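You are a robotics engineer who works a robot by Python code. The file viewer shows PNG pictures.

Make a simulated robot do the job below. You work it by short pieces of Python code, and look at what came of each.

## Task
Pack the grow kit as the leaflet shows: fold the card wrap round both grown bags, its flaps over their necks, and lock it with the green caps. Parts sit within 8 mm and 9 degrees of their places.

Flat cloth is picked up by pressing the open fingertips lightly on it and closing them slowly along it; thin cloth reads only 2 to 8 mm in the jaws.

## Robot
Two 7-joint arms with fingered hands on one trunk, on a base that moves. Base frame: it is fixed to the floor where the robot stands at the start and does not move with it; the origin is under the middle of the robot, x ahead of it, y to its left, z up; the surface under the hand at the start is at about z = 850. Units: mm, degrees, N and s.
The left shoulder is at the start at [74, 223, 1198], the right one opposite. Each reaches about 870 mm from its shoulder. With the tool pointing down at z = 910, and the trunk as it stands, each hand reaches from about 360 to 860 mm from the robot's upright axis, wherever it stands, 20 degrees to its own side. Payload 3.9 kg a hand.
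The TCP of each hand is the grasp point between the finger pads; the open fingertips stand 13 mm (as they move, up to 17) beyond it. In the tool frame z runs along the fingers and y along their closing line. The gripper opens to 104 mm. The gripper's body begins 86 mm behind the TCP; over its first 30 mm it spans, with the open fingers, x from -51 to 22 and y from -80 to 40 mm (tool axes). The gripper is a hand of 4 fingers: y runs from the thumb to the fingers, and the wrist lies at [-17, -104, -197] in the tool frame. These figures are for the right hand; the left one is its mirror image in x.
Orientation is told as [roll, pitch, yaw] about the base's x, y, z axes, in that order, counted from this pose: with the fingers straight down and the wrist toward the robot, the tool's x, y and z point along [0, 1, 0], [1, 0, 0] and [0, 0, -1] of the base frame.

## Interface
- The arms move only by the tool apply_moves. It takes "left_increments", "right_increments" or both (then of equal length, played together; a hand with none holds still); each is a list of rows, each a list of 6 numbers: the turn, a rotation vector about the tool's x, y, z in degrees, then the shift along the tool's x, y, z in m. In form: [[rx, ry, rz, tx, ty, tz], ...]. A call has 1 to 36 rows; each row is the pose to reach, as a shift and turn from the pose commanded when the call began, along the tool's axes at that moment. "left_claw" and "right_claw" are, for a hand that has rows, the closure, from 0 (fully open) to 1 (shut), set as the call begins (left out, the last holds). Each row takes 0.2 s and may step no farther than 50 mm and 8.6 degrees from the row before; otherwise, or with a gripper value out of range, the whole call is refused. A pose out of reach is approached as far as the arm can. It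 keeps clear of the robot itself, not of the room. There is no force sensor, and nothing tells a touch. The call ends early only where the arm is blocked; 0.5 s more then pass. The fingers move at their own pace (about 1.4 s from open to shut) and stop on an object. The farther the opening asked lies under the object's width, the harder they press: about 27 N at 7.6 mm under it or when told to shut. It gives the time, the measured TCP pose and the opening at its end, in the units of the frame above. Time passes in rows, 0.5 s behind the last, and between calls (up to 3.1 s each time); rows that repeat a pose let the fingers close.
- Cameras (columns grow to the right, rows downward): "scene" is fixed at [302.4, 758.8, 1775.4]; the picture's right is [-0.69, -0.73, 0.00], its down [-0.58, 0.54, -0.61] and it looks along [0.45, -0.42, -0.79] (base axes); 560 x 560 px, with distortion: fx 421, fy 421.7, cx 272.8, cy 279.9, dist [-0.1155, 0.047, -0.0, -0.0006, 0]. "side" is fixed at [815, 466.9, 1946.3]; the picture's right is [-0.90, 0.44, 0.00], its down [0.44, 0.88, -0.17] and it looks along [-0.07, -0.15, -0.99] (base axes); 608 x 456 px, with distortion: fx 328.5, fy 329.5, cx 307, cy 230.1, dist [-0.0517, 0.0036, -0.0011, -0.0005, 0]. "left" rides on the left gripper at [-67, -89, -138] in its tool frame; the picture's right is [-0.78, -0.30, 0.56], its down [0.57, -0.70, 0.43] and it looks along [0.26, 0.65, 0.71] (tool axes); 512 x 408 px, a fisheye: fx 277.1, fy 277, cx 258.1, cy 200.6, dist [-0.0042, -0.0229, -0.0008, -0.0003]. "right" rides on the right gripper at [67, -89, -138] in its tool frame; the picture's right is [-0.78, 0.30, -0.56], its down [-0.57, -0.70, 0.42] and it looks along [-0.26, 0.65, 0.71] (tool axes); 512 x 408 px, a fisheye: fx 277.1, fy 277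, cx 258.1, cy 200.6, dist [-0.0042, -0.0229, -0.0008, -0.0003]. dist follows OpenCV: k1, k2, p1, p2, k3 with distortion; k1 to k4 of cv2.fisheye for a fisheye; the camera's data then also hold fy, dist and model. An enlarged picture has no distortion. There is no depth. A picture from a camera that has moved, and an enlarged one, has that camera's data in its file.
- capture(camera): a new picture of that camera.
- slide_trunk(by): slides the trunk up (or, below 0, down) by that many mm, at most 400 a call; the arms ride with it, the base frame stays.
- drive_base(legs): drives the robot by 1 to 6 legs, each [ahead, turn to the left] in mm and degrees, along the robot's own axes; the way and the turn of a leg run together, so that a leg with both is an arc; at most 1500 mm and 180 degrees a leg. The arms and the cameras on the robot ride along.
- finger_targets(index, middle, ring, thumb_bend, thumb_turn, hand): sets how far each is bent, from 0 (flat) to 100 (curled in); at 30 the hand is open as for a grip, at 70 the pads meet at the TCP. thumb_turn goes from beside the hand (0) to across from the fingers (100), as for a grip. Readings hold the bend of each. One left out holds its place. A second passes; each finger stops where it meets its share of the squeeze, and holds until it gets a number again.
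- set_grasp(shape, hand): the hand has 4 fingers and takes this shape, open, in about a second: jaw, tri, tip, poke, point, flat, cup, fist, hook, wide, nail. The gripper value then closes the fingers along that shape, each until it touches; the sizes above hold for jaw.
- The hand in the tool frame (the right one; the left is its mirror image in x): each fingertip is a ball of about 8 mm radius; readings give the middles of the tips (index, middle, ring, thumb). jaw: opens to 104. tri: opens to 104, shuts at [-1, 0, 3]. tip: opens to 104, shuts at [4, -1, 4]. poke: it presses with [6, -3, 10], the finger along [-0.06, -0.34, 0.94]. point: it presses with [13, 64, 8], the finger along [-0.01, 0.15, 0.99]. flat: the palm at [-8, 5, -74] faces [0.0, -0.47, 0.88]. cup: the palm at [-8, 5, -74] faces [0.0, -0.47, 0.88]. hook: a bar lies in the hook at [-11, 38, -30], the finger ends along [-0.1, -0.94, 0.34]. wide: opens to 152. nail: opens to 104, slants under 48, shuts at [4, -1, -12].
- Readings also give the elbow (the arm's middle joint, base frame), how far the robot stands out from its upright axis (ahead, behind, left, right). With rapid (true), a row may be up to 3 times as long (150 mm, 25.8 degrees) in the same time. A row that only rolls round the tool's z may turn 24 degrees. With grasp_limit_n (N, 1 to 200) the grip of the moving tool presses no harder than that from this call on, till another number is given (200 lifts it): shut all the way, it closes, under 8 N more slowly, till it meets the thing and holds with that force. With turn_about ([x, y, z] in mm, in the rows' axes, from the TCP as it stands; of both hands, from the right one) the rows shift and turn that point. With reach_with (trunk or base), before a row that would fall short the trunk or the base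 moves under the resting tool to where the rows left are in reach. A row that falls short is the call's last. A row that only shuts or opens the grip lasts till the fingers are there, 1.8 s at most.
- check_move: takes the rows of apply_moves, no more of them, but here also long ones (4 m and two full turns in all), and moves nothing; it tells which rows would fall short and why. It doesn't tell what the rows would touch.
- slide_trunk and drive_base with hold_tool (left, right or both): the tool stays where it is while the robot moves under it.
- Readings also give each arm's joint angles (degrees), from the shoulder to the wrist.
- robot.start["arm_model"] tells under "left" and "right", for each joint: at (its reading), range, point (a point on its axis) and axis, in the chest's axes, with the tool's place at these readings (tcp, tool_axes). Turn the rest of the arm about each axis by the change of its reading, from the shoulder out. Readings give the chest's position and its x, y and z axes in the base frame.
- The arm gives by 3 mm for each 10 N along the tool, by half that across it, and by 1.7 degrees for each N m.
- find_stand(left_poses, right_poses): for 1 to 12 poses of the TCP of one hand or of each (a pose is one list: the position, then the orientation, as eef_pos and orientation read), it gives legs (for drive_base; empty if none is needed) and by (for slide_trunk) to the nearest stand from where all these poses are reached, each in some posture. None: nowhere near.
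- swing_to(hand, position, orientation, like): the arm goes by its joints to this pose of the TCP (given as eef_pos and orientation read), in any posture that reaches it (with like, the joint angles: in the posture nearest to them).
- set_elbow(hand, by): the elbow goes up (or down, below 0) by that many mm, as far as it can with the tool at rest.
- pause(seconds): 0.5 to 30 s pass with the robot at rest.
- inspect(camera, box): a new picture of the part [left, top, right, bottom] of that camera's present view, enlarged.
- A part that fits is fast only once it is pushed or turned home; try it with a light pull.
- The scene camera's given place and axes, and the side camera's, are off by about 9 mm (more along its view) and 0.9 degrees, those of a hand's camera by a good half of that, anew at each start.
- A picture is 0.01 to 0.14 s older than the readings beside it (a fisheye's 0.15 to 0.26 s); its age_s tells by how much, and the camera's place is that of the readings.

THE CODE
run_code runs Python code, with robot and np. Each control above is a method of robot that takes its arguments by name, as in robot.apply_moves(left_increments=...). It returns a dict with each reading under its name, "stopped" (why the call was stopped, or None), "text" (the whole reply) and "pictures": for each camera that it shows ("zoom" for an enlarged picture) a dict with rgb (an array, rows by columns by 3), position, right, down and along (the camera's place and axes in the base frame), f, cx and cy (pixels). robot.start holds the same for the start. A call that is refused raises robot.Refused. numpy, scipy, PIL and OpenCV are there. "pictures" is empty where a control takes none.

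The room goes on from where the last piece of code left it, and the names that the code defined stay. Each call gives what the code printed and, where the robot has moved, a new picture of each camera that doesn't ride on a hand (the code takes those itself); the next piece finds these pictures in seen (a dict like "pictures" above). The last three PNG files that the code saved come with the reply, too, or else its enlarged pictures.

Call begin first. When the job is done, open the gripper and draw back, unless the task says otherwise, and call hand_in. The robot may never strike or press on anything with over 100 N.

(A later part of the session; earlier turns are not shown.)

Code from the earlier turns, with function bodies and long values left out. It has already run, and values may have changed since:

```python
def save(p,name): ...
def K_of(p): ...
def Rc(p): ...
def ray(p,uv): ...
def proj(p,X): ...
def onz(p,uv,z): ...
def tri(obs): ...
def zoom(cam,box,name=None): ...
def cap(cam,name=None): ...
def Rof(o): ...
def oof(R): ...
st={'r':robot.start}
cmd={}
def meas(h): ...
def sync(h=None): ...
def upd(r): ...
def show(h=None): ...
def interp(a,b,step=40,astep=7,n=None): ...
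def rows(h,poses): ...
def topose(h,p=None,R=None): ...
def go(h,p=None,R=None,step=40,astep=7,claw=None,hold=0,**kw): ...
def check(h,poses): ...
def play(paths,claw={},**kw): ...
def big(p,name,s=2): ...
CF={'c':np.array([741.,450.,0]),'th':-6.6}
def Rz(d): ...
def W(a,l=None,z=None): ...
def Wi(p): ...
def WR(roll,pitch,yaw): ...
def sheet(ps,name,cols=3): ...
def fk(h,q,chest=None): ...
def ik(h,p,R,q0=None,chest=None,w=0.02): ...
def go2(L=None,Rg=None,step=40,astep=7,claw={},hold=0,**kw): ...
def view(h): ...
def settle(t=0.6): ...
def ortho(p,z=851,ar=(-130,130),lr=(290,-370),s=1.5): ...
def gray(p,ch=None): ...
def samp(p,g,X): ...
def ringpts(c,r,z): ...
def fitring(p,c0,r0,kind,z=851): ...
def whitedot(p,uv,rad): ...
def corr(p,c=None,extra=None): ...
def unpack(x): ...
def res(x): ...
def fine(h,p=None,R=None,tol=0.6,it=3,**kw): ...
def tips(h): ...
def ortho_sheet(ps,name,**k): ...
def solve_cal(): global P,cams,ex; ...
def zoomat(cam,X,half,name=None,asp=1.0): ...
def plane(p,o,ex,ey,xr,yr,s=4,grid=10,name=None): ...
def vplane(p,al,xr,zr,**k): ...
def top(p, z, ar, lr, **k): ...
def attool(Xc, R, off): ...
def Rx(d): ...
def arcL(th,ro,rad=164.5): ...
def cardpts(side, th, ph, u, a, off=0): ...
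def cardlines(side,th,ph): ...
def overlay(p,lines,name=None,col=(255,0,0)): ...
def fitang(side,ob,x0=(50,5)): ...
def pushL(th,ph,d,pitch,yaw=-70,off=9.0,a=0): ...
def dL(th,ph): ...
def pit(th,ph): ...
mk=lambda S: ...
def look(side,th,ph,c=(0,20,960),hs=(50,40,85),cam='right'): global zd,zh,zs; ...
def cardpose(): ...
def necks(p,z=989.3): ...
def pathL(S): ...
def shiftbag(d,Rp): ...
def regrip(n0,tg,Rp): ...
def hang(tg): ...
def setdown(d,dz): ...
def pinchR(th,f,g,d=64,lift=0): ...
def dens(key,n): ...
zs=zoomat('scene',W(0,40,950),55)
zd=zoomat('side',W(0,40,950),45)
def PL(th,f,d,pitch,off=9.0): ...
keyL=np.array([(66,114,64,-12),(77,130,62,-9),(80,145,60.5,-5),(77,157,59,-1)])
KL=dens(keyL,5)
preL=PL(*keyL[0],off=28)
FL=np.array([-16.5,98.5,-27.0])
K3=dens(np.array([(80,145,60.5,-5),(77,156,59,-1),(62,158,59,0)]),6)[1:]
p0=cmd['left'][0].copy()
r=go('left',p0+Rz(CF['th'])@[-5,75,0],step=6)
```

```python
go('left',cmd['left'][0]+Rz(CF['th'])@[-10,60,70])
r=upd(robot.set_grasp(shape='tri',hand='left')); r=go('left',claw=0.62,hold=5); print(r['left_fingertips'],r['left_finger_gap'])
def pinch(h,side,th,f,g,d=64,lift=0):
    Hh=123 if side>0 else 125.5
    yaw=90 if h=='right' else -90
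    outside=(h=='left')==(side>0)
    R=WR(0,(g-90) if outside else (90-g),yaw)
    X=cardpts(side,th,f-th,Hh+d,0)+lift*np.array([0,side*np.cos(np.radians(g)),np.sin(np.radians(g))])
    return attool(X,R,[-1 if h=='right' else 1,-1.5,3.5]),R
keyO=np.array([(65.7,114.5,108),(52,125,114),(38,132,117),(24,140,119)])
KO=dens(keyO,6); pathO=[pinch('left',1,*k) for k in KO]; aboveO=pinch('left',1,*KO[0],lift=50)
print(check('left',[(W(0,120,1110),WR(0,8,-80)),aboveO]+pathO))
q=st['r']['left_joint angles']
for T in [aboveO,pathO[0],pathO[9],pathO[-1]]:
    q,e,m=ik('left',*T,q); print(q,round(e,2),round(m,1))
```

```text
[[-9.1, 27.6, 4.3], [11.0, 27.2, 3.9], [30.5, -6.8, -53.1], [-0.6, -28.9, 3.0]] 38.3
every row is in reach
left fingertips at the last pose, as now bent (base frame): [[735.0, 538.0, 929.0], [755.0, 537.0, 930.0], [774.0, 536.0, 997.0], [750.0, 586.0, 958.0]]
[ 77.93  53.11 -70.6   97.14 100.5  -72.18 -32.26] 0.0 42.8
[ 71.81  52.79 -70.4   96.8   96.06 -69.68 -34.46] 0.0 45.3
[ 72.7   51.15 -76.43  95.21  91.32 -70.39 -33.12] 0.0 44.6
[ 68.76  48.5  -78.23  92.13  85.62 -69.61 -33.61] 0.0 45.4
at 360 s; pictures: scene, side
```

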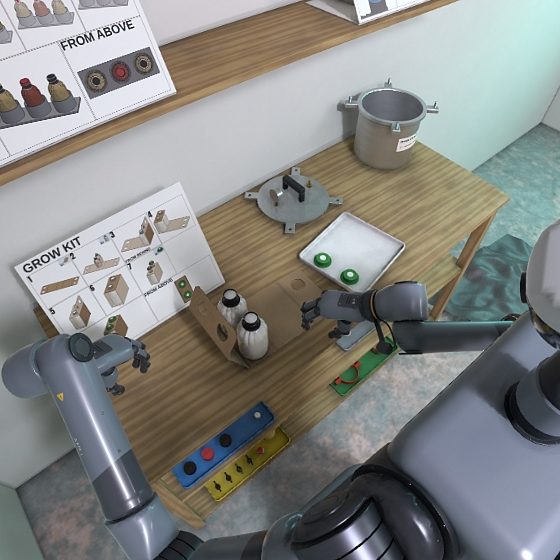

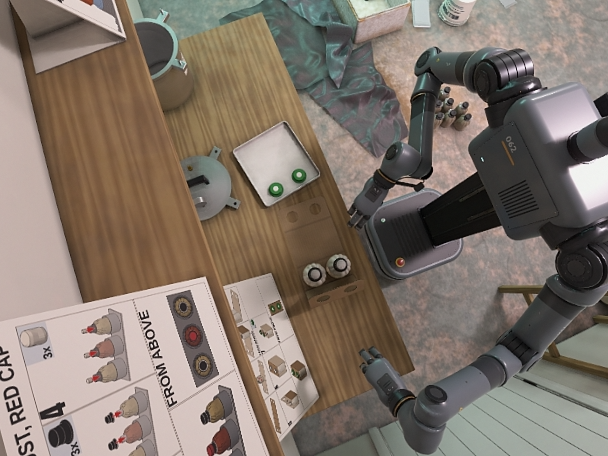

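```python
go('left',W(0,150,1110),WR(0,8,-80)); fine('left',*aboveO)
fine('left',*pathO[0],step=12); show('left'); print(tips('left'))
za=zoomat('right',W(0,60,990),75)
r=go('left',claw=1.0,hold=7,grasp_limit_n=14); print(r['left_finger_gap'],r['left_fingertips'])
r=play({'left':pathO[1:7]}); show('left')
k=KO[6]; zb=zoomat('right',W(0,70,960),80); sheet([za,overlay(zb,cardlines(1,k[0],k[1]-k[0]))],'a.png',2)
```

```text
left pos [741.3, 522.6, 1024.5] ori [-0.1, 18.7, -96.1] gap 38.3 | err [-0.35  0.47  0.39] | elbow [507.4, 781.4, 1152.9] q [47.3, 33.2, -35.4, 94.8, 68.6, -96.0, -37.5]
[[ -10.43   38.2  1011.59]
 [   9.67   38.53 1012.07]
 [  29.23   52.52 1076.93]
 [  -2.08   91.33 1030.93]]
0.0 [[-7.0, 6.0, 2.9], [11.3, 6.4, 3.2], [30.2, -4.8, -64.2], [0.1, -7.5, 2.2]]
left pos [744.2, 536.3, 1003.3] ori [0.1, 24.4, -96.1] gap 0.0 | err [ 0.95 -0.39  0.46] | elbow [504.8, 780.6, 1152.6] q [47.5, 33.5, -39.3, 93.5, 65.0, -96.5, -37.8]
at 373 s; pictures: scene, side, a.png
```

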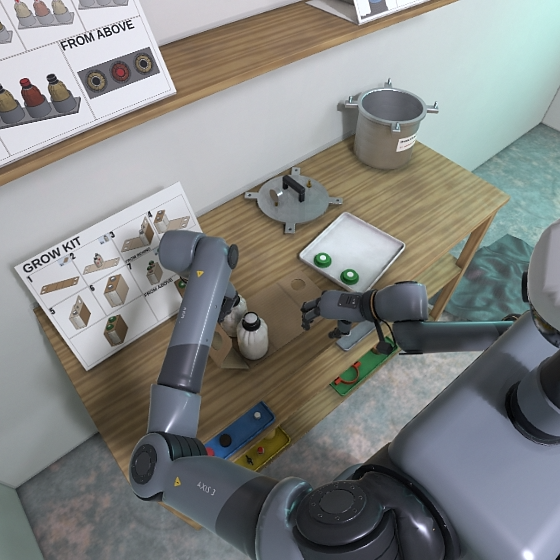

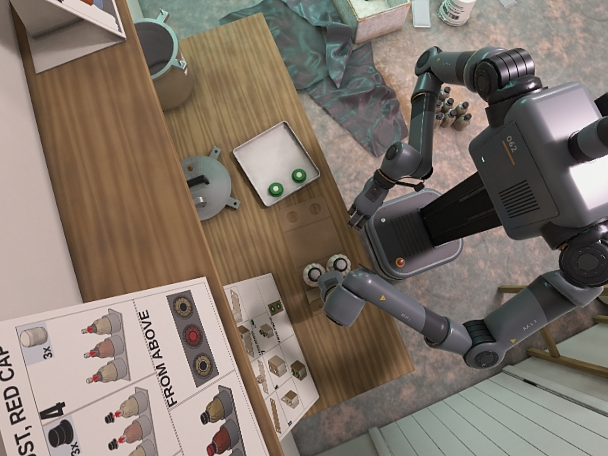

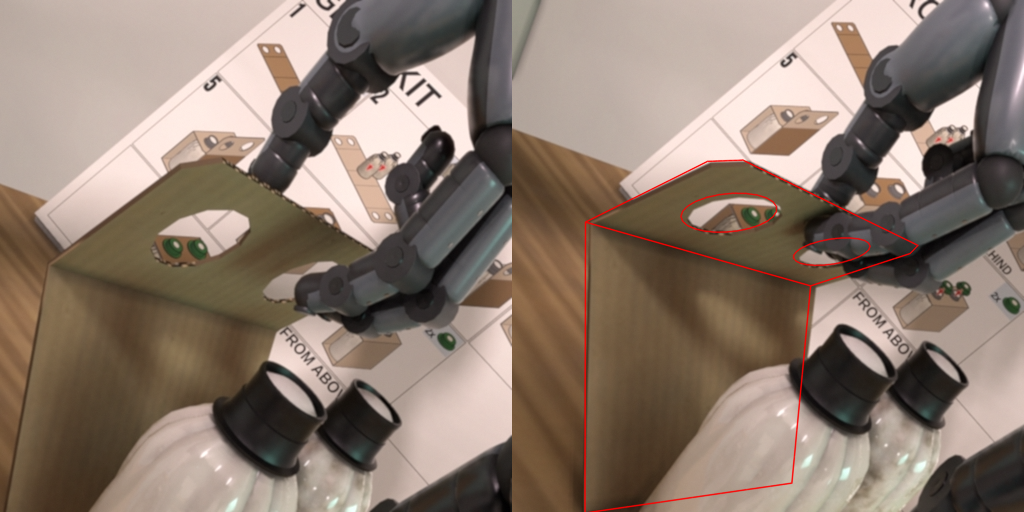

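```python
r=play({'left':pathO[7:14]}); show('left')
k=KO[13]; zb=zoomat('right',W(0,70,930),80); overlay(zb,cardlines(1,k[0],k[1]-k[0]),'a.png'); print(k)
zl=zoomat('left',meas('left')[0],100,'b.png')
```

```text
left pos [745.1, 552.5, 972.5] ori [0.0, 27.6, -96.3] gap 0.0 | err [ 0.02 -0.94  0.91] | elbow [502.9, 787.7, 1145.1] q [46.0, 33.9, -42.1, 91.8, 62.3, -94.8, -39.4]
[ 35.67 133.33 117.33]
at 375 s; pictures: scene, side, a.png, b.png
```

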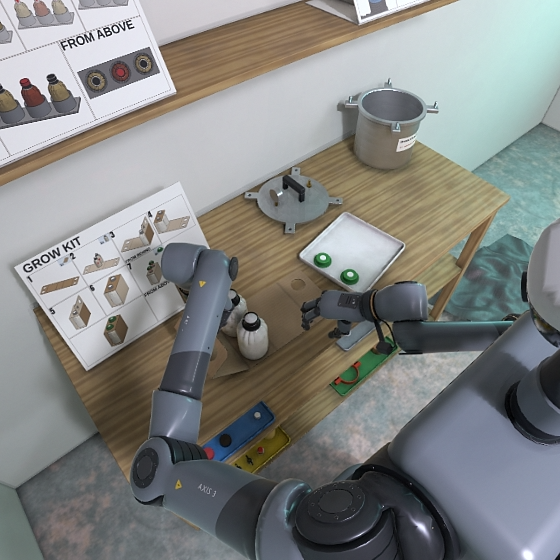

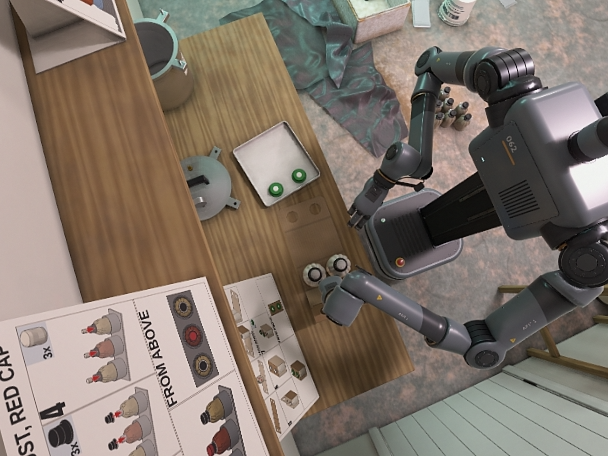

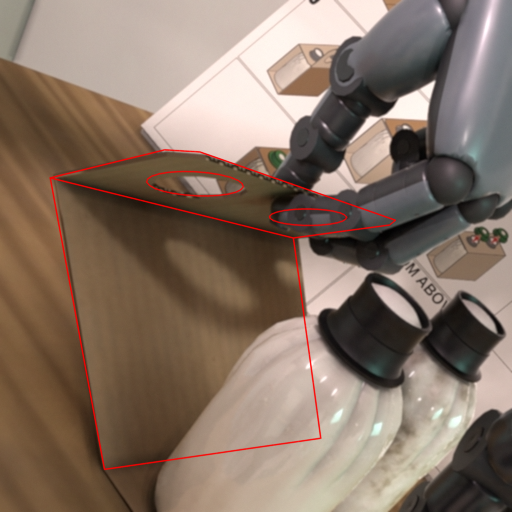

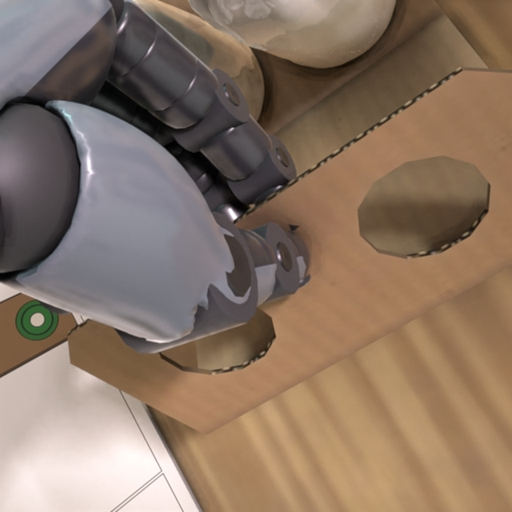

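```python
r=play({'left':pathO[14:]+[pathO[-1]]*3}); show('left')
k=KO[-1]; zb=zoomat('right',W(0,70,930),80); overlay(zb,cardlines(1,k[0],k[1]-k[0]),'a.png')
KB=dens(np.array([(24,140,119),(40,134,118),(54,136,118)]),6)[1:]
r=play({'left':[pinch('left',1,*k) for k in KB]}); show('left')
for c in (0.9,0.8,0.72): r=go('left',claw=c,hold=3)
k=KB[-1]; zb=zoomat('right',W(0,60,950),80); overlay(zb,cardlines(1,k[0],k[1]-k[0]),'b.png'); print(r['left_finger_gap'])
```

```text
left pos [747.1, 560.6, 945.5] ori [-0.4, 29.3, -96.5] gap 0.4 | err [ 1.22 -0.06  1.1 ] | elbow [496.3, 785.3, 1142.1] q [45.1, 33.4, -44.4, 89.2, 60.3, -92.8, -40.8]
left pos [742.7, 524.3, 999.4] ori [-0.3, 28.7, -96.4] gap 0.4 | err [0.87 0.46 2.15] | elbow [516.0, 761.7, 1155.6] q [50.0, 30.8, -42.9, 91.0, 62.5, -98.1, -36.0]
31.7
at 383 s; pictures: scene, side, a.png, b.png
```

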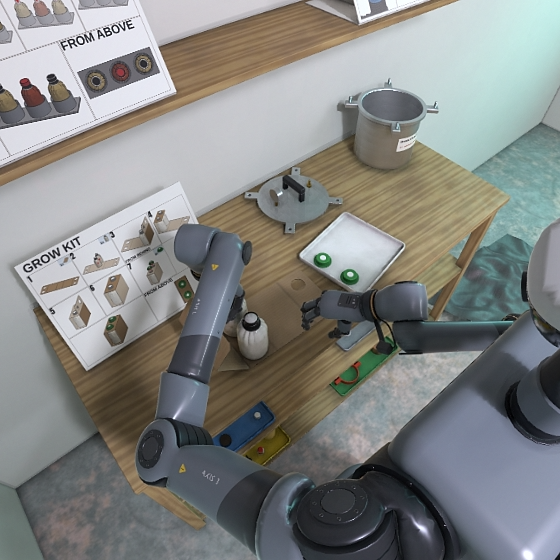

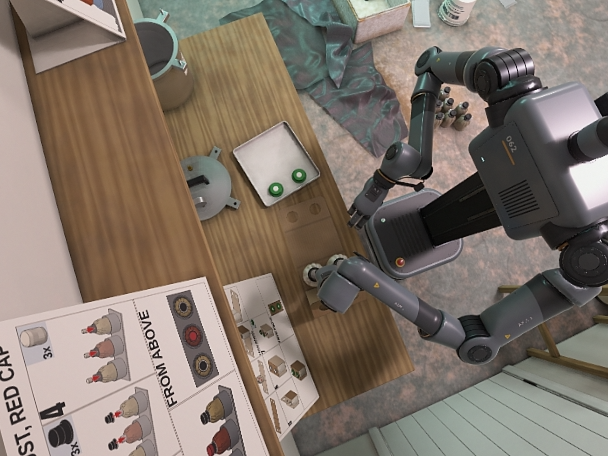

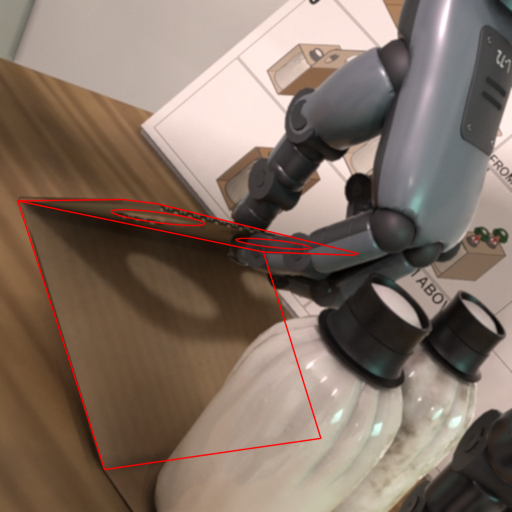

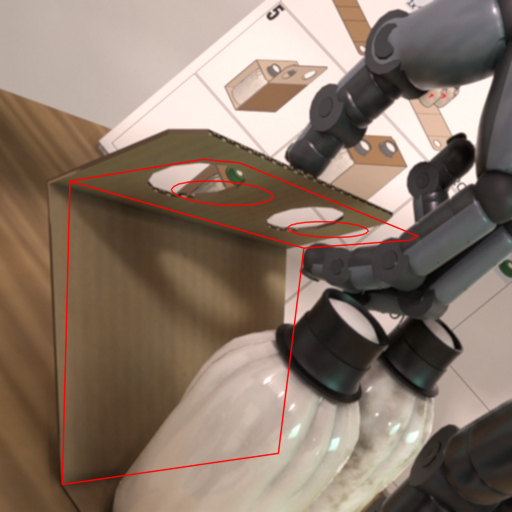

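```python
p,R=cmd['left']; go('left',p-R[:,2]*50,step=5); go('left',W(0,150,1110),WR(0,8,-80)); go('left',W(-30,300,1060),WR(0,-5,-70)); settle()
look(1,50,75,c=(0,60,940),hs=(55,45,80)); print(necks(zd))
```

```text
[[ 38.5   1.5]
 [-42.    0.5]]
at 389 s; pictures: scene, side, a.png, b.png, c.png
```

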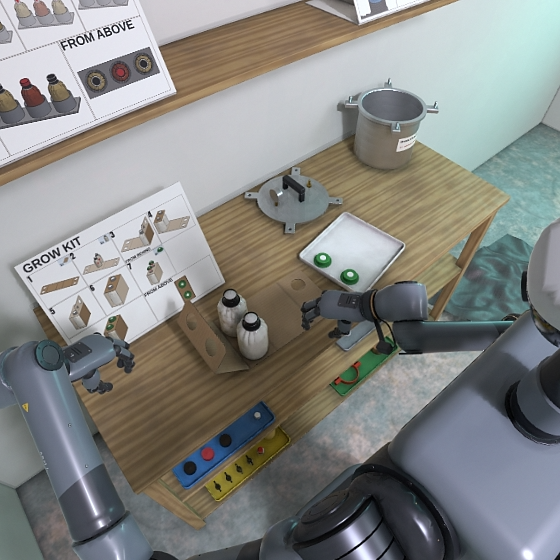

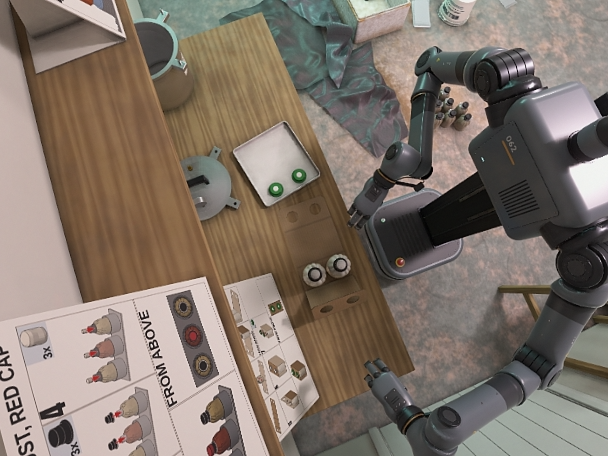

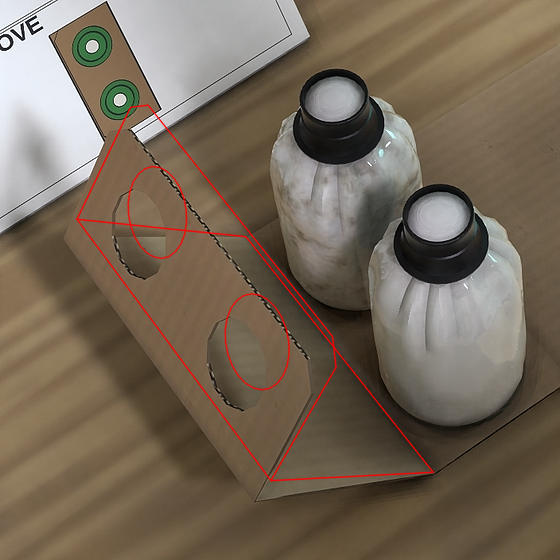

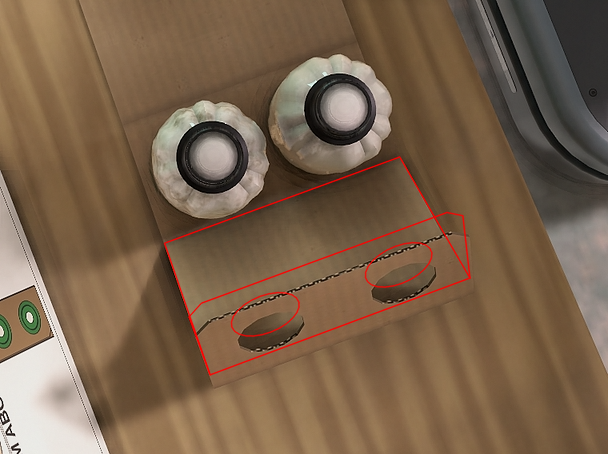

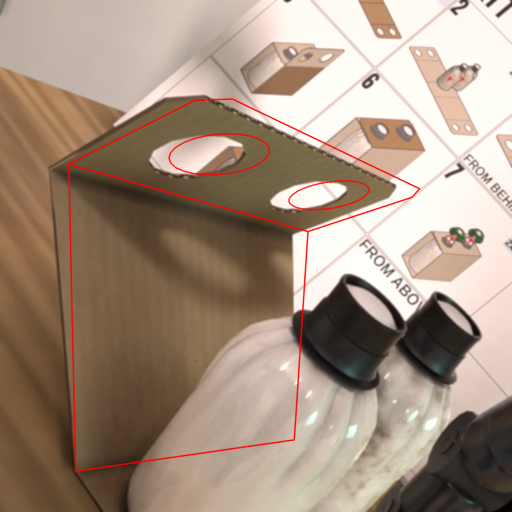

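```python
print(fitang(1,[(zs,165.3,41,(139,236)),(zs,165.3,-41,(236,364)),(zd,165.3,41,(271,332)),(zd,165.3,-41,(404,283)),(zs,123,-82.5,(256,501)),(zh,123,-82.5,(51,168)),(zh,165.3,-41,(196,156))],(45,75)))
go('left',claw=0.3,grasp_limit_n=200)
r=upd(robot.set_grasp(shape='point',hand='left')); r=upd(robot.finger_targets(index=0,hand='left')); r=settle(1.5); print(r['left_fingertips'],r['left_bend'])
```

```text
(array([44.06, 78.64]), np.float64(3.5301294884670256))
[[-16.9, 96.2, -23.8], [11.1, -6.8, -56.0], [30.0, -9.7, -60.9], [-18.4, 29.9, -24.7]] [0.0, 100.0, 100.0, 100.0, 87.0]
at 395 s; pictures: scene, side
```

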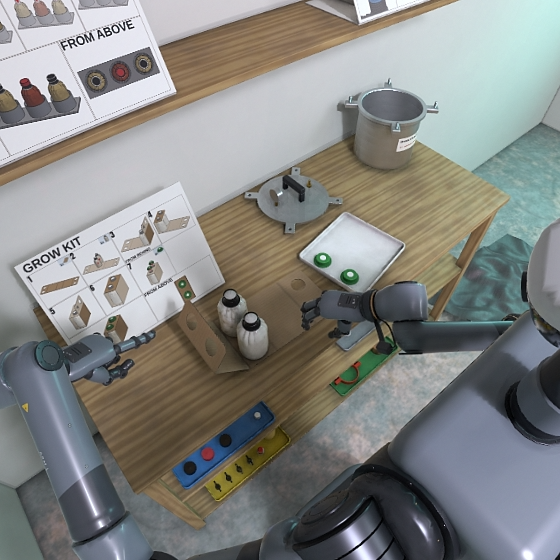

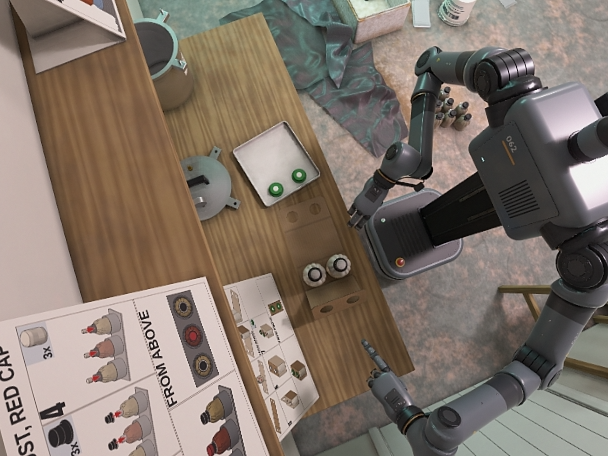

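```python
FL=np.array([-16.6,96.0,-23.8])
def wallL(th,u,pitch,off=9.0):
    R=WR(0,pitch,-70); return attool(cardpts(1,th,0,u,0,off),R,FL),R
def wl(th): return wallL(th,111-5*(th-44)/46,-14+6*(th-44)/46)
pre=wallL(44,111,-14,off=24)
go('left',pre[0]+Rz(CF['th'])@[-10,40,25],pre[1],step=25); go('left',pre[0]+Rz(CF['th'])@[-5,25,0],step=15); fine('left',*pre,step=10)
r=play({'left':interp(cmd['left'],wl(44),step=5)+[wl(t) for t in np.arange(47,78,3)]}); show('left'); print(tips('left')[0],r['left_fingertips'][0])
look(1,77,78.6)
```

```text
left pos [738.7, 625.1, 913.0] ori [0.1, -10.0, -76.0] gap 46.7 | err [ 0.21 -0.18 -0.91] | elbow [377.8, 834.5, 1062.4] q [14.7, 32.6, -9.3, 96.7, 72.9, -75.3, -53.7]
[ -0.39  77.99 948.92] [-16.1, 91.3, -20.4]
at 405 s; pictures: scene, side, a.png, b.png, c.png
```

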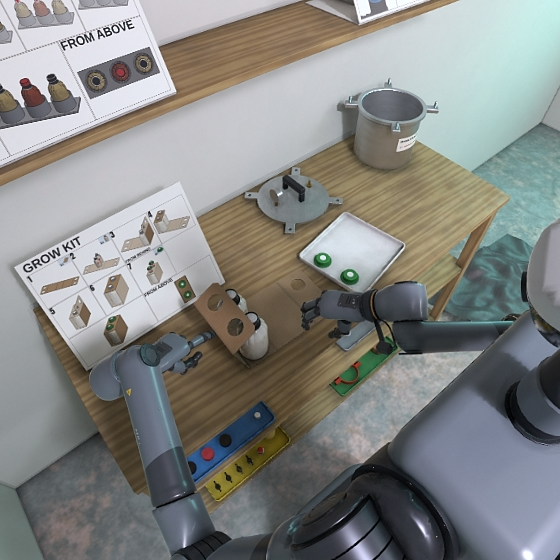

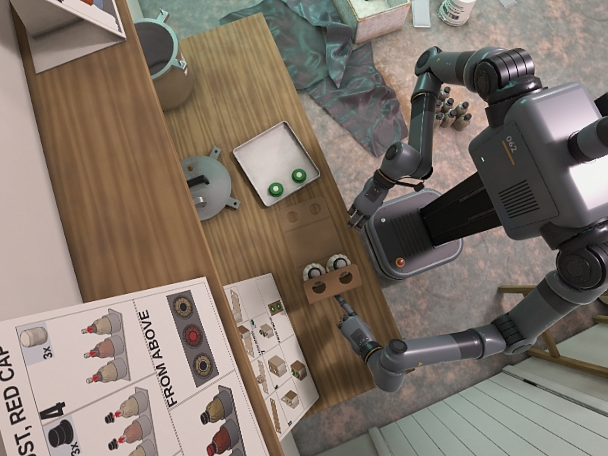

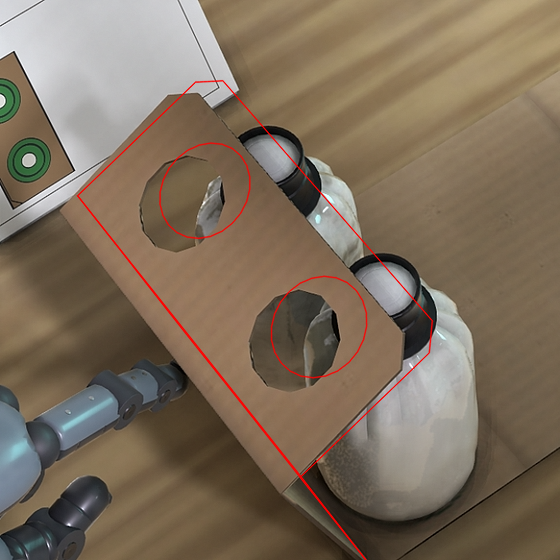

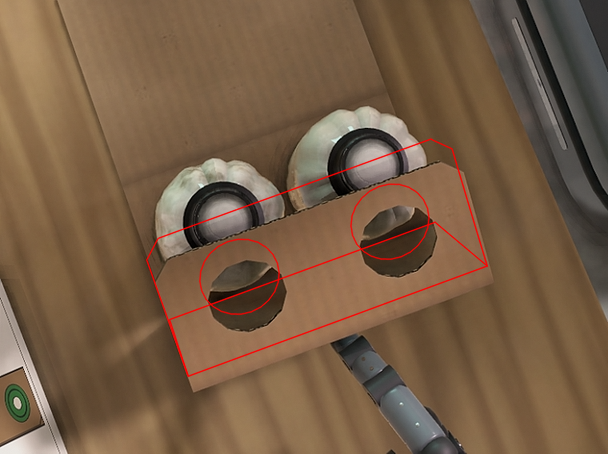

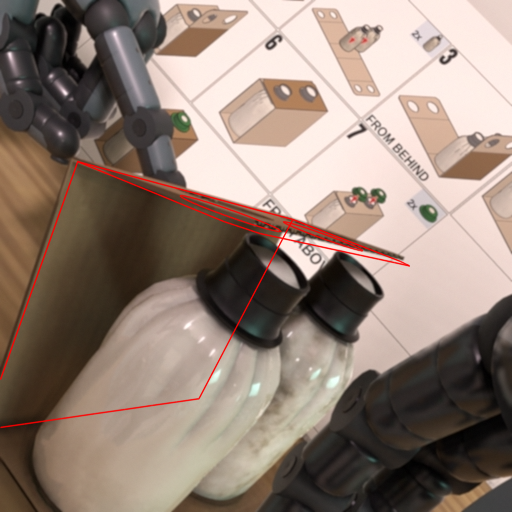

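```python
r=play({'left':[wl(t) for t in np.arange(79,89.1,2)]}); print(tips('left')[0],r['left_fingertips'][0])
look(1,86,78.6); a1=overlay(zs,[]); b1=overlay(zh,[]); print(necks(zd))
r=play({'left':[wl(t) for t in np.arange(90,93.1,1)]}); print(tips('left')[0],r['left_fingertips'][0])
look(1,90,78.6); print(necks(zd)); sheet([a1,overlay(zs,[])],'a.png',2); sheet([b1,overlay(zh,cardlines(1,90,78.6))],'c.png',2)
```

```text
[ -1.18  51.87 953.76] [-17.0, 94.7, -23.0]
[[ 38.5   1. ]
 [-42.5   0.5]]
[  1.55  45.24 958.39] [-16.5, 96.4, -25.2]
[[ 38.5   1. ]
 [-42.5   0. ]]
at 408 s; pictures: scene, side, b.png, a.png, c.png
```

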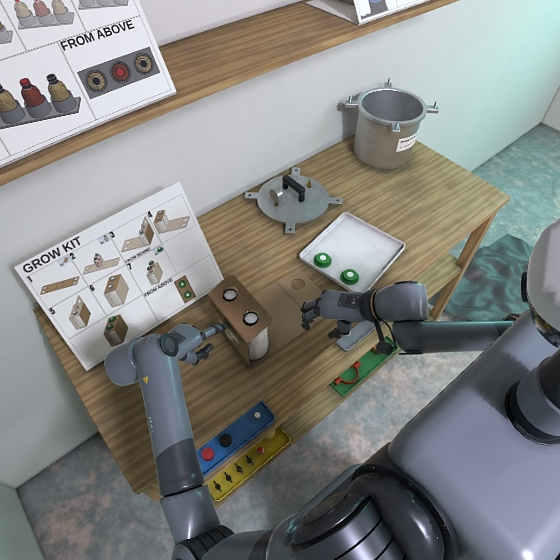

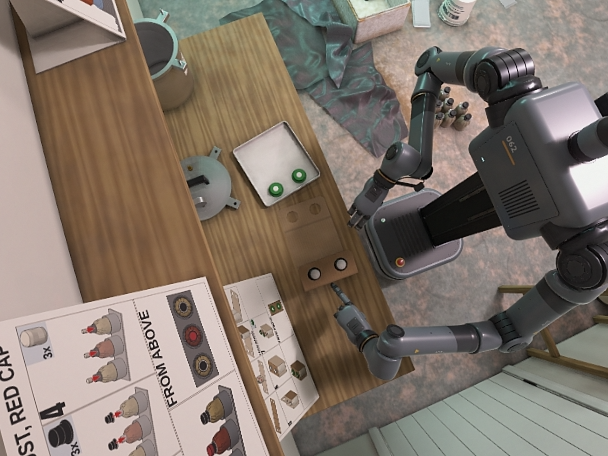

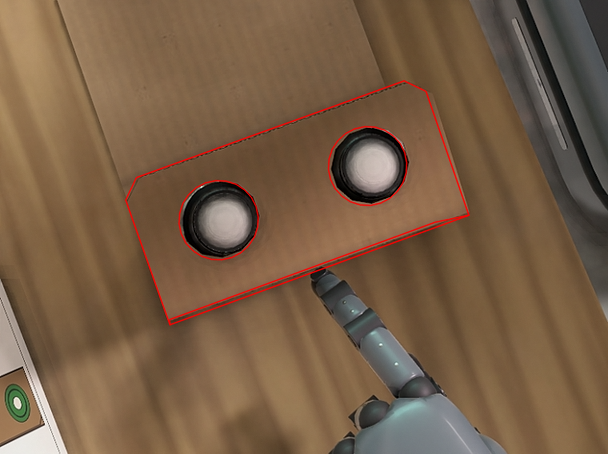

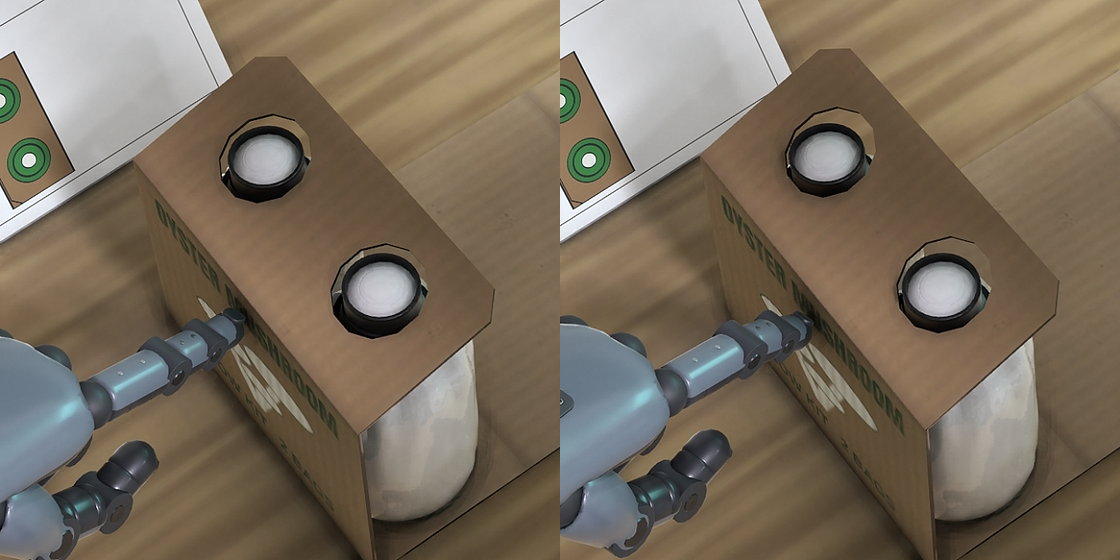

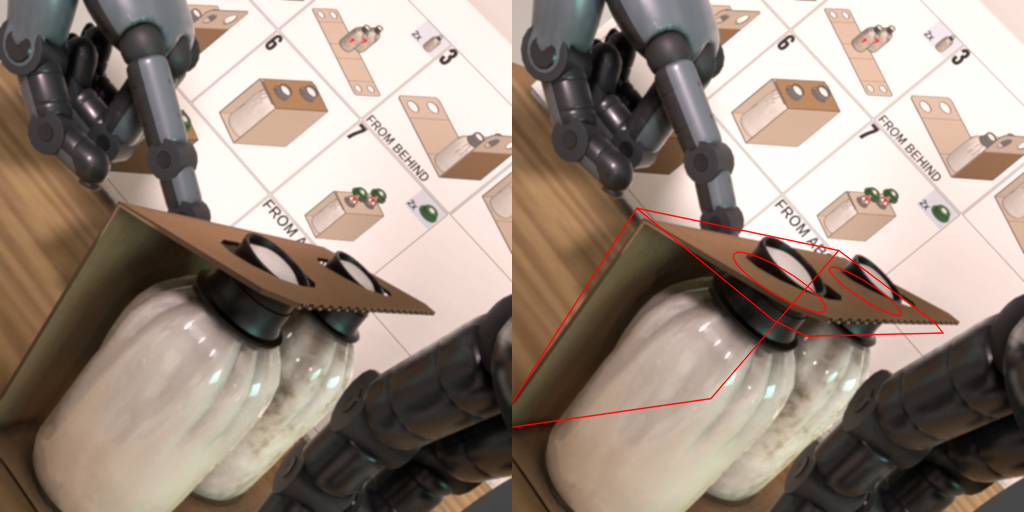

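```python
r=play({'left':[wl(92),wl(91)]})
go('right',W(-80,-130,1040),WR(0,0,40),claw=0.3,grasp_limit_n=200)
r=upd(robot.set_grasp(shape='poke',hand='right')); r=settle(1); print(r['right_fingertips'],r['right_bend'])
FR=np.array(r['right_fingertips'][0]); Rk=WR(0,0,60)
go('right',attool([0,-20,1030],Rk,FR),Rk); fine('right',attool([0,-20,1005],Rk,FR),Rk,step=10); print(tips('right'))
zs=zoomat('scene',W(0,0,980),50,'a.png'); zoomat('left',W(0,0,985),70,'b.png');
```

```text
[[6.9, 1.0, 2.8], [-11.0, -4.3, -46.1], [-30.6, -8.5, -53.8], [7.1, -3.3, -40.1]] [71.0, 93.0, 95.0, 100.0, 100.0]
[[  -1.57  -21.4  1003.58]
 [  11.3   -33.72 1052.52]
 [  26.08  -47.23 1060.28]
 [  -2.45  -23.6  1045.57]]
at 420 s; pictures: scene, side, a.png, b.png
```

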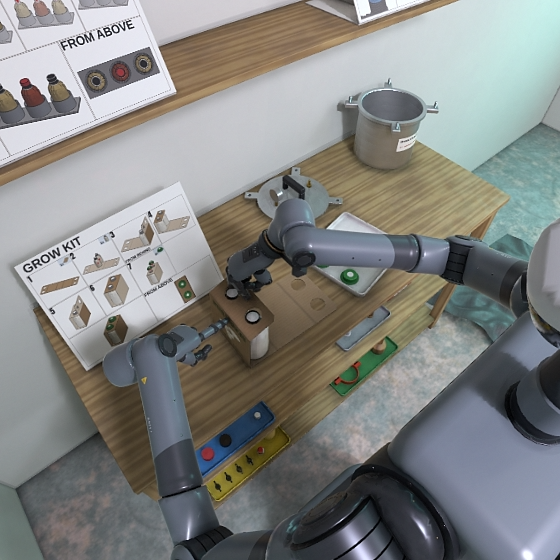

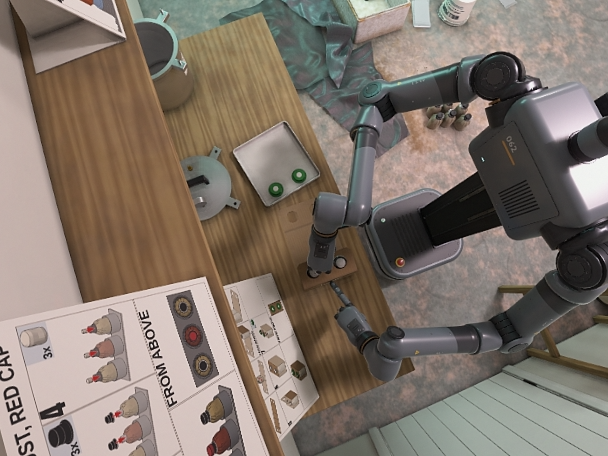

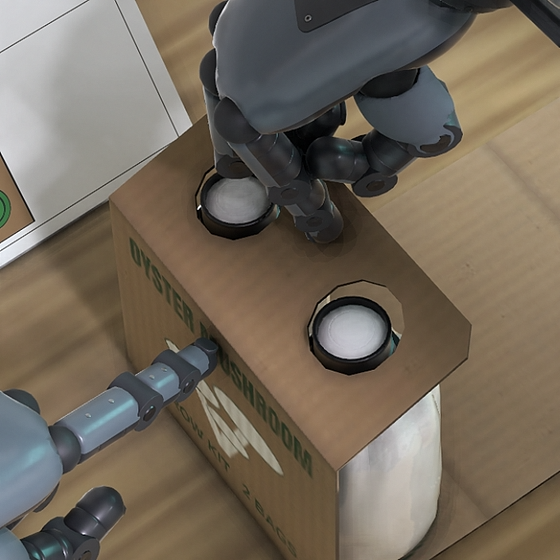

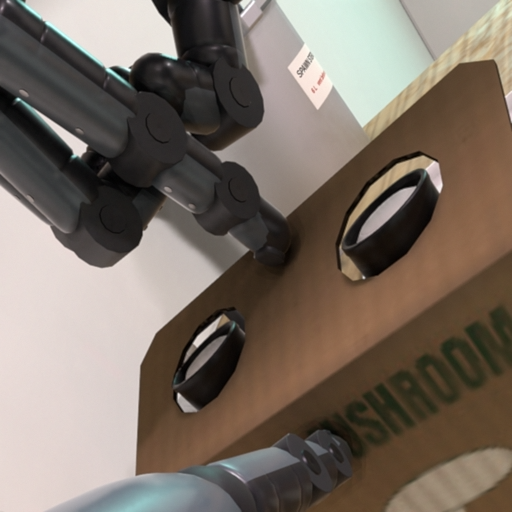

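```python
go('right',attool([0,-21,981.5],Rk,FR),step=3,hold=2); print(tips('right')[0],st['r']['right_fingertips'][0])
zs=zoomat('scene',W(0,0,960),50); zl=zoomat('left',W(0,0,985),70)
overlay(zs,cardlines(1,90,90),'a.png'); overlay(zl,cardlines(1,90,90),'b.png')
r=play({'left':[wl(t) for t in (90,89,88,86,84,82)]}); print(tips('left')[0],st['r']['left_fingertips'][0])
zs=zoomat('scene',W(0,0,960),50); overlay(zs,cardlines(1,90,90),'c.png');
```

```text
[ -1.43 -21.95 981.87] [7.2, -0.9, 2.8]
[ -0.47  65.19 954.52] [-17.4, 95.2, -24.6]
at 424 s; pictures: scene, side, a.png, b.png, c.png
```

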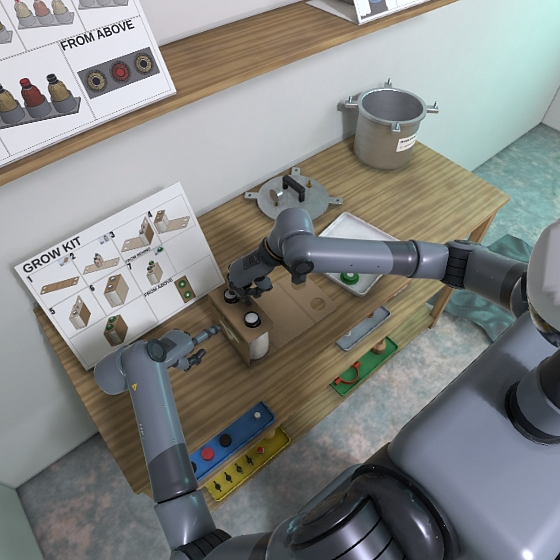

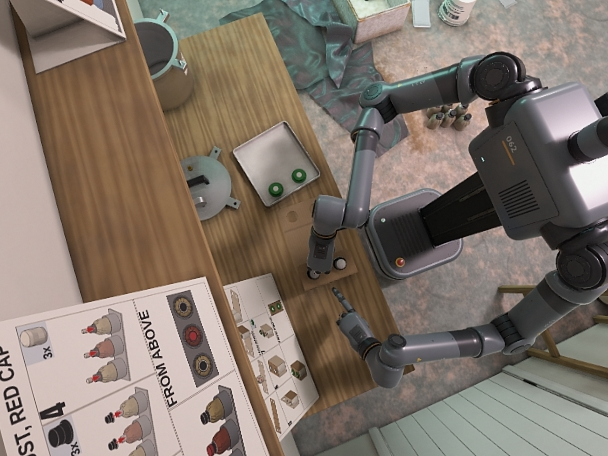

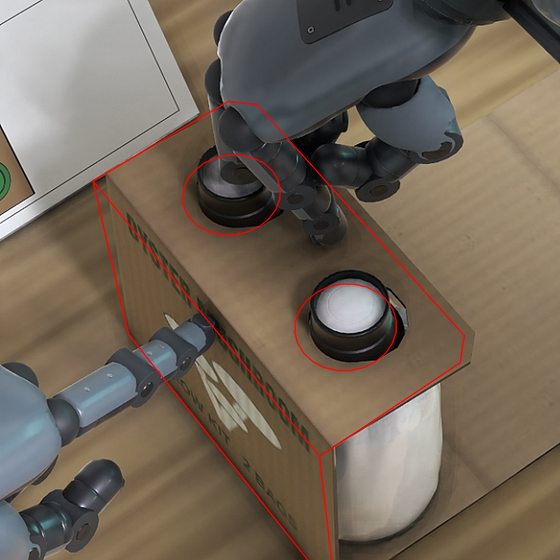

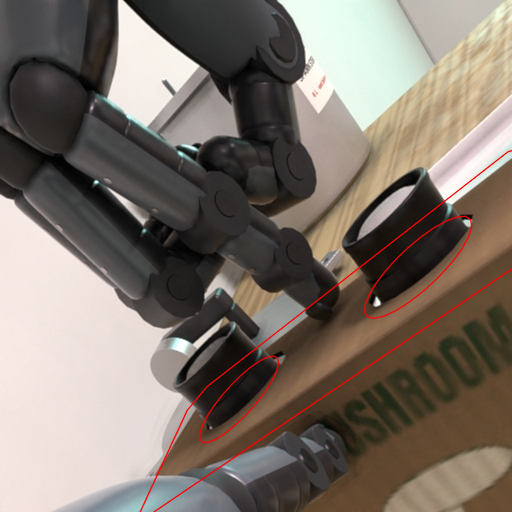

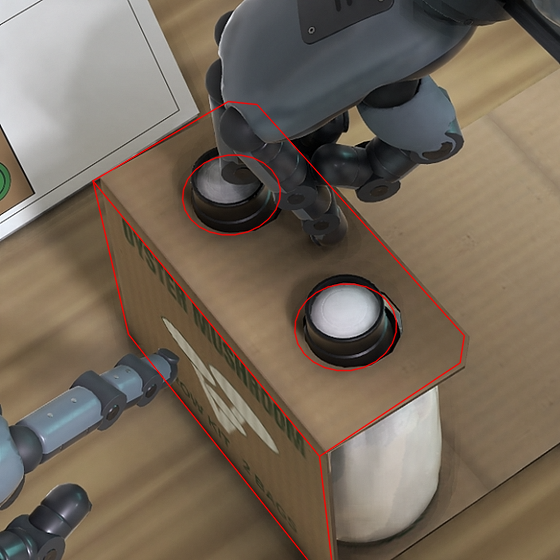

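```python
r=play({'left':[wl(t) for t in (84,85)]})
go('right',attool([0,-20,1002],Rk,FR),step=2); go('right',attool([0,-25,1040],Rk,FR),step=15); go('right',W(-120,-130,1020),WR(0,-10,35)); settle(2)
look(1,88,80); print(necks(zd), tips('left')[0])
```

```text
[[ 39.62  -0.75]
 [-43.    -1.  ]] [ -0.59  58.62 956.29]
at 432 s; pictures: scene, side, a.png, b.png, c.png
```

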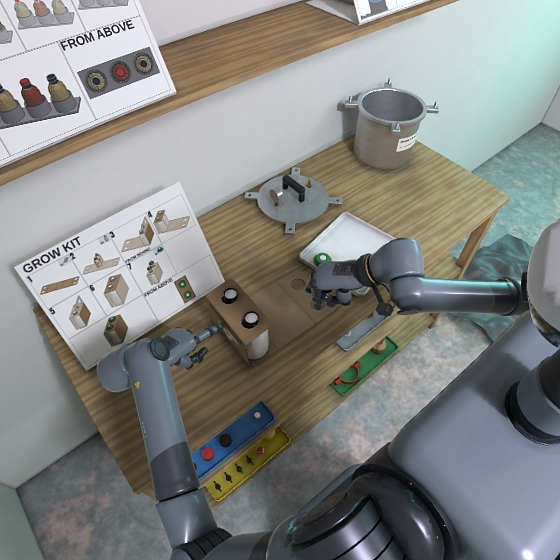

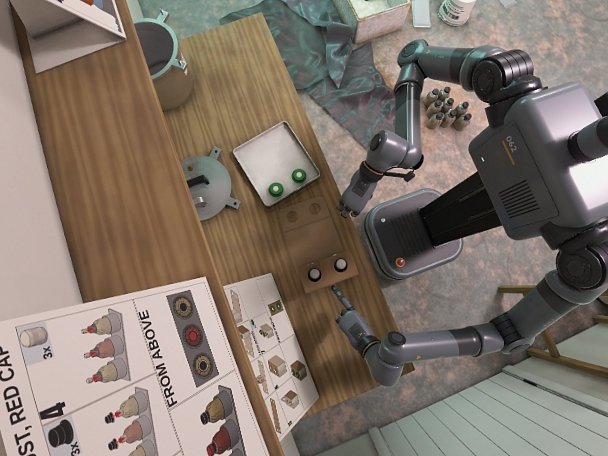

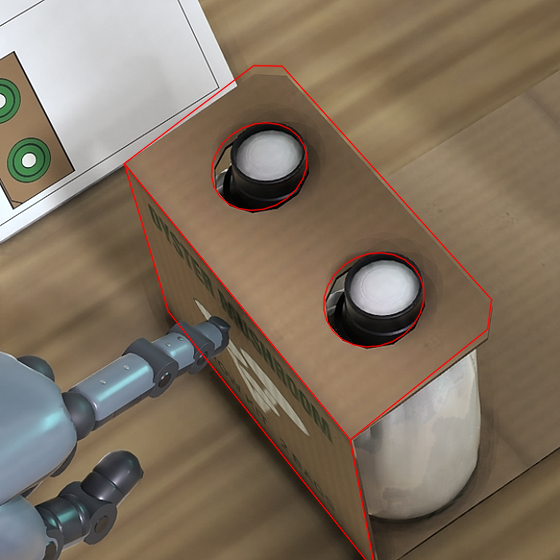

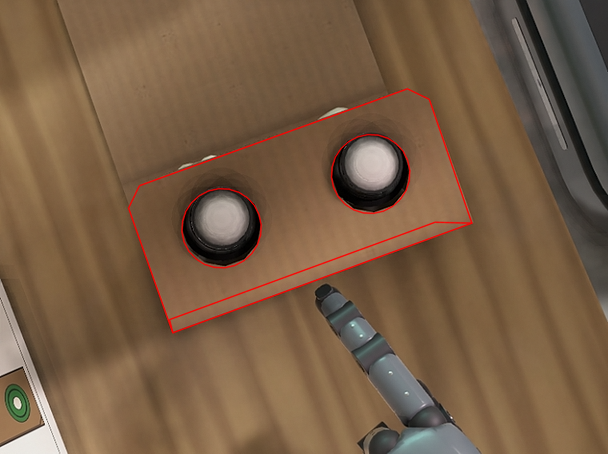

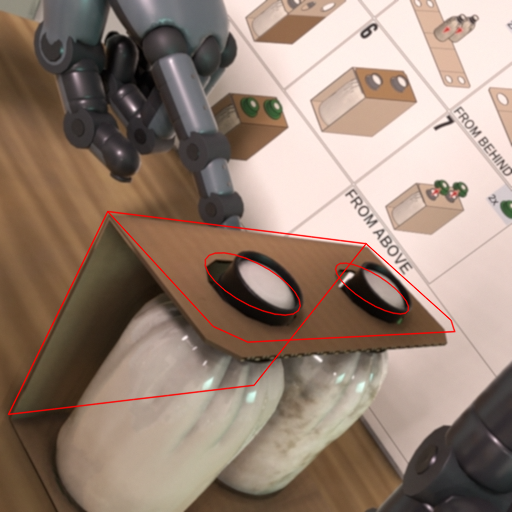

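```python
go('left',cmd['left'][0]+Rz(CF['th'])@[-15,50,10],step=15)
go('left',W(-140,200,990),WR(0,-15,-50))
go('right',W(-20,-210,1000),WR(0,0,-8))
r=upd(robot.set_grasp(shape='nail',hand='right')); r=go('right',claw=0.54,hold=6); print(r['right_finger_gap'],r['right_fingertips'])
ft=np.array(r['right_fingertips']); NR=(ft[0]+ft[3])/2; print(NR)
Rn=WR(0,0,-8)
go('right',attool([-0.3,-209.3,900],Rn,NR),Rn); fine('right',attool([-0.3,-209.3,868],Rn,NR),Rn,step=15); show('right'); print(tips('right'))
z=zoomat('right',W(0,-209,855),100,'a.png'); q=corr(z); print([fitring(q,(a,-209),20.4,'edge',z=851.5)[0] for a in (41,-41)])
zoomat('left',W(0,-209,865),40,'b.png');
```

```text
48.1 [[9.8, 31.0, -12.0], [-11.0, -4.3, -46.1], [-30.6, -8.5, -53.8], [1.0, -33.3, -13.0]]
[  5.4   -1.15 -12.5 ]
right pos [712.0, 246.4, 855.7] ori [0.2, -0.1, -14.1] gap 48.1 | err [-0.44  0.11  0.2 ] | elbow [292.8, 110.9, 1055.6] q [14.7, 33.3, -40.5, 99.5, 4.0, -66.1, 58.2]
[[  31.65 -209.3   867.79]
 [  -6.23 -225.21  901.75]
 [ -13.08 -244.08  909.38]
 [ -33.25 -209.26  868.65]]
[array([  40.16, -211.38,   19.84]), array([ -41.62, -211.71,   20.07])]
at 445 s; pictures: scene, side, a.png, b.png
```

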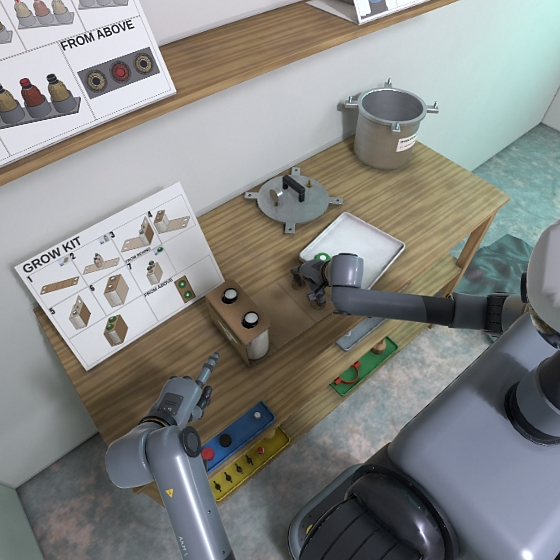

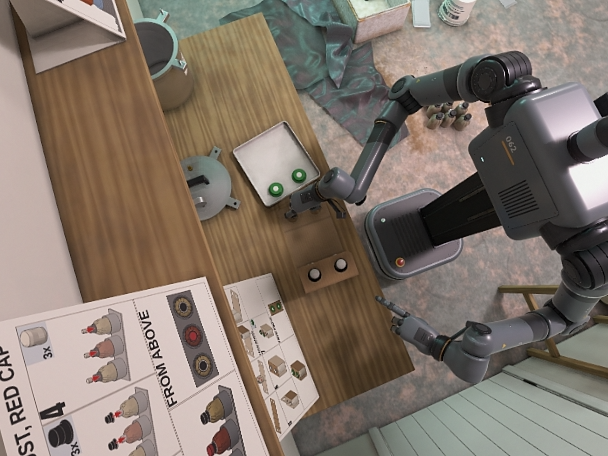

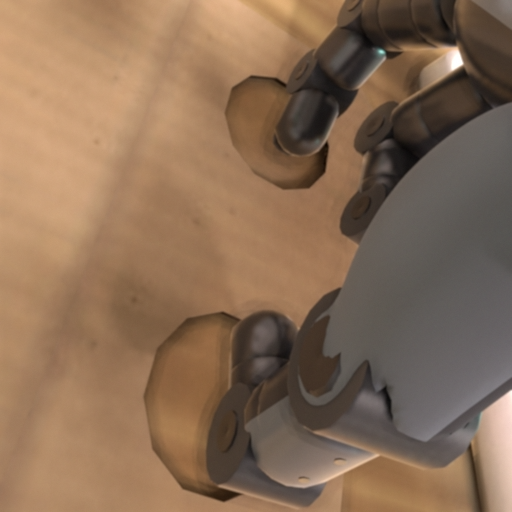

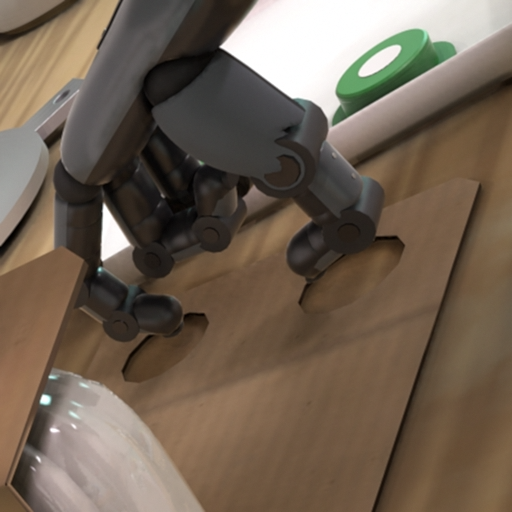

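```python
pn=attool([-0.5,-210.3,857.8],Rn,NR)
r=go('right',pn+[0,0,3],step=5); r=go('right',pn+[0,0,-2],step=2,hold=1); show('right'); print(tips('right'))
r=go('right',claw=1.0,hold=8,grasp_limit_n=5); print(r['right_finger_gap'],r['right_fingertips']); show('right')
za=zoomat('left',W(0,-209,865),40)
def arcR(th,ro,rad=168.0):
    R=Rz(CF['th'])@Rx(-ro)@Rof([0,0,-8]); t=np.radians(th)
    pc=np.array([-0.5,-42-rad*np.cos(t),851+rad*np.sin(t)])
    return attool(pc,R,NR+[0,0,6.8]),R
r=play({'right':[arcR(t,0,168.3) for t in [1.5,3.5,6,8]]}); print(r['right_finger_gap'],r['right_fingertips']); show('right')
zb=zoomat('left',W(0,-209,865),40); sheet([za,zb],'b.png',2); zoomat('right',W(0,-209,875),100,'a.png');
```

```text
right pos [710.4, 246.7, 846.3] ori [0.3, 0.0, -14.1] gap 48.1 | err [-1.74  1.38  3.  ] | elbow [290.2, 108.1, 1053.4] q [14.4, 33.0, -40.7, 98.2, 3.5, -64.7, 58.3]
[[  30.05 -209.2   858.35]
 [  -7.78 -225.17  892.34]
 [ -14.62 -244.06  899.94]
 [ -34.42 -210.43  859.2 ]]
37.3 [[9.4, 24.8, -12.2], [-11.0, -3.1, -55.4], [-29.3, -5.5, -63.6], [0.9, -27.9, -12.6]]
right pos [712.0, 245.5, 844.8] ori [0.3, -0.3, -14.3] gap 37.3 | err [-0.14  0.18  1.5 ] | elbow [288.5, 107.5, 1051.3] q [14.4, 32.8, -40.8, 98.0, 3.2, -64.5, 58.6]
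36.4 [[9.4, 24.8, -12.2], [-11.0, -2.1, -54.9], [-29.3, -5.5, -63.6], [0.9, -27.9, -12.6]]
right pos [711.8, 247.7, 868.2] ori [0.2, 0.1, -14.2] gap 36.4 | err [-0.51  0.75 -0.52] | elbow [289.7, 106.9, 1053.5] q [14.8, 33.5, -39.6, 101.5, 4.6, -68.1, 57.5]
at 450 s; pictures: scene, side, b.png, a.png
```

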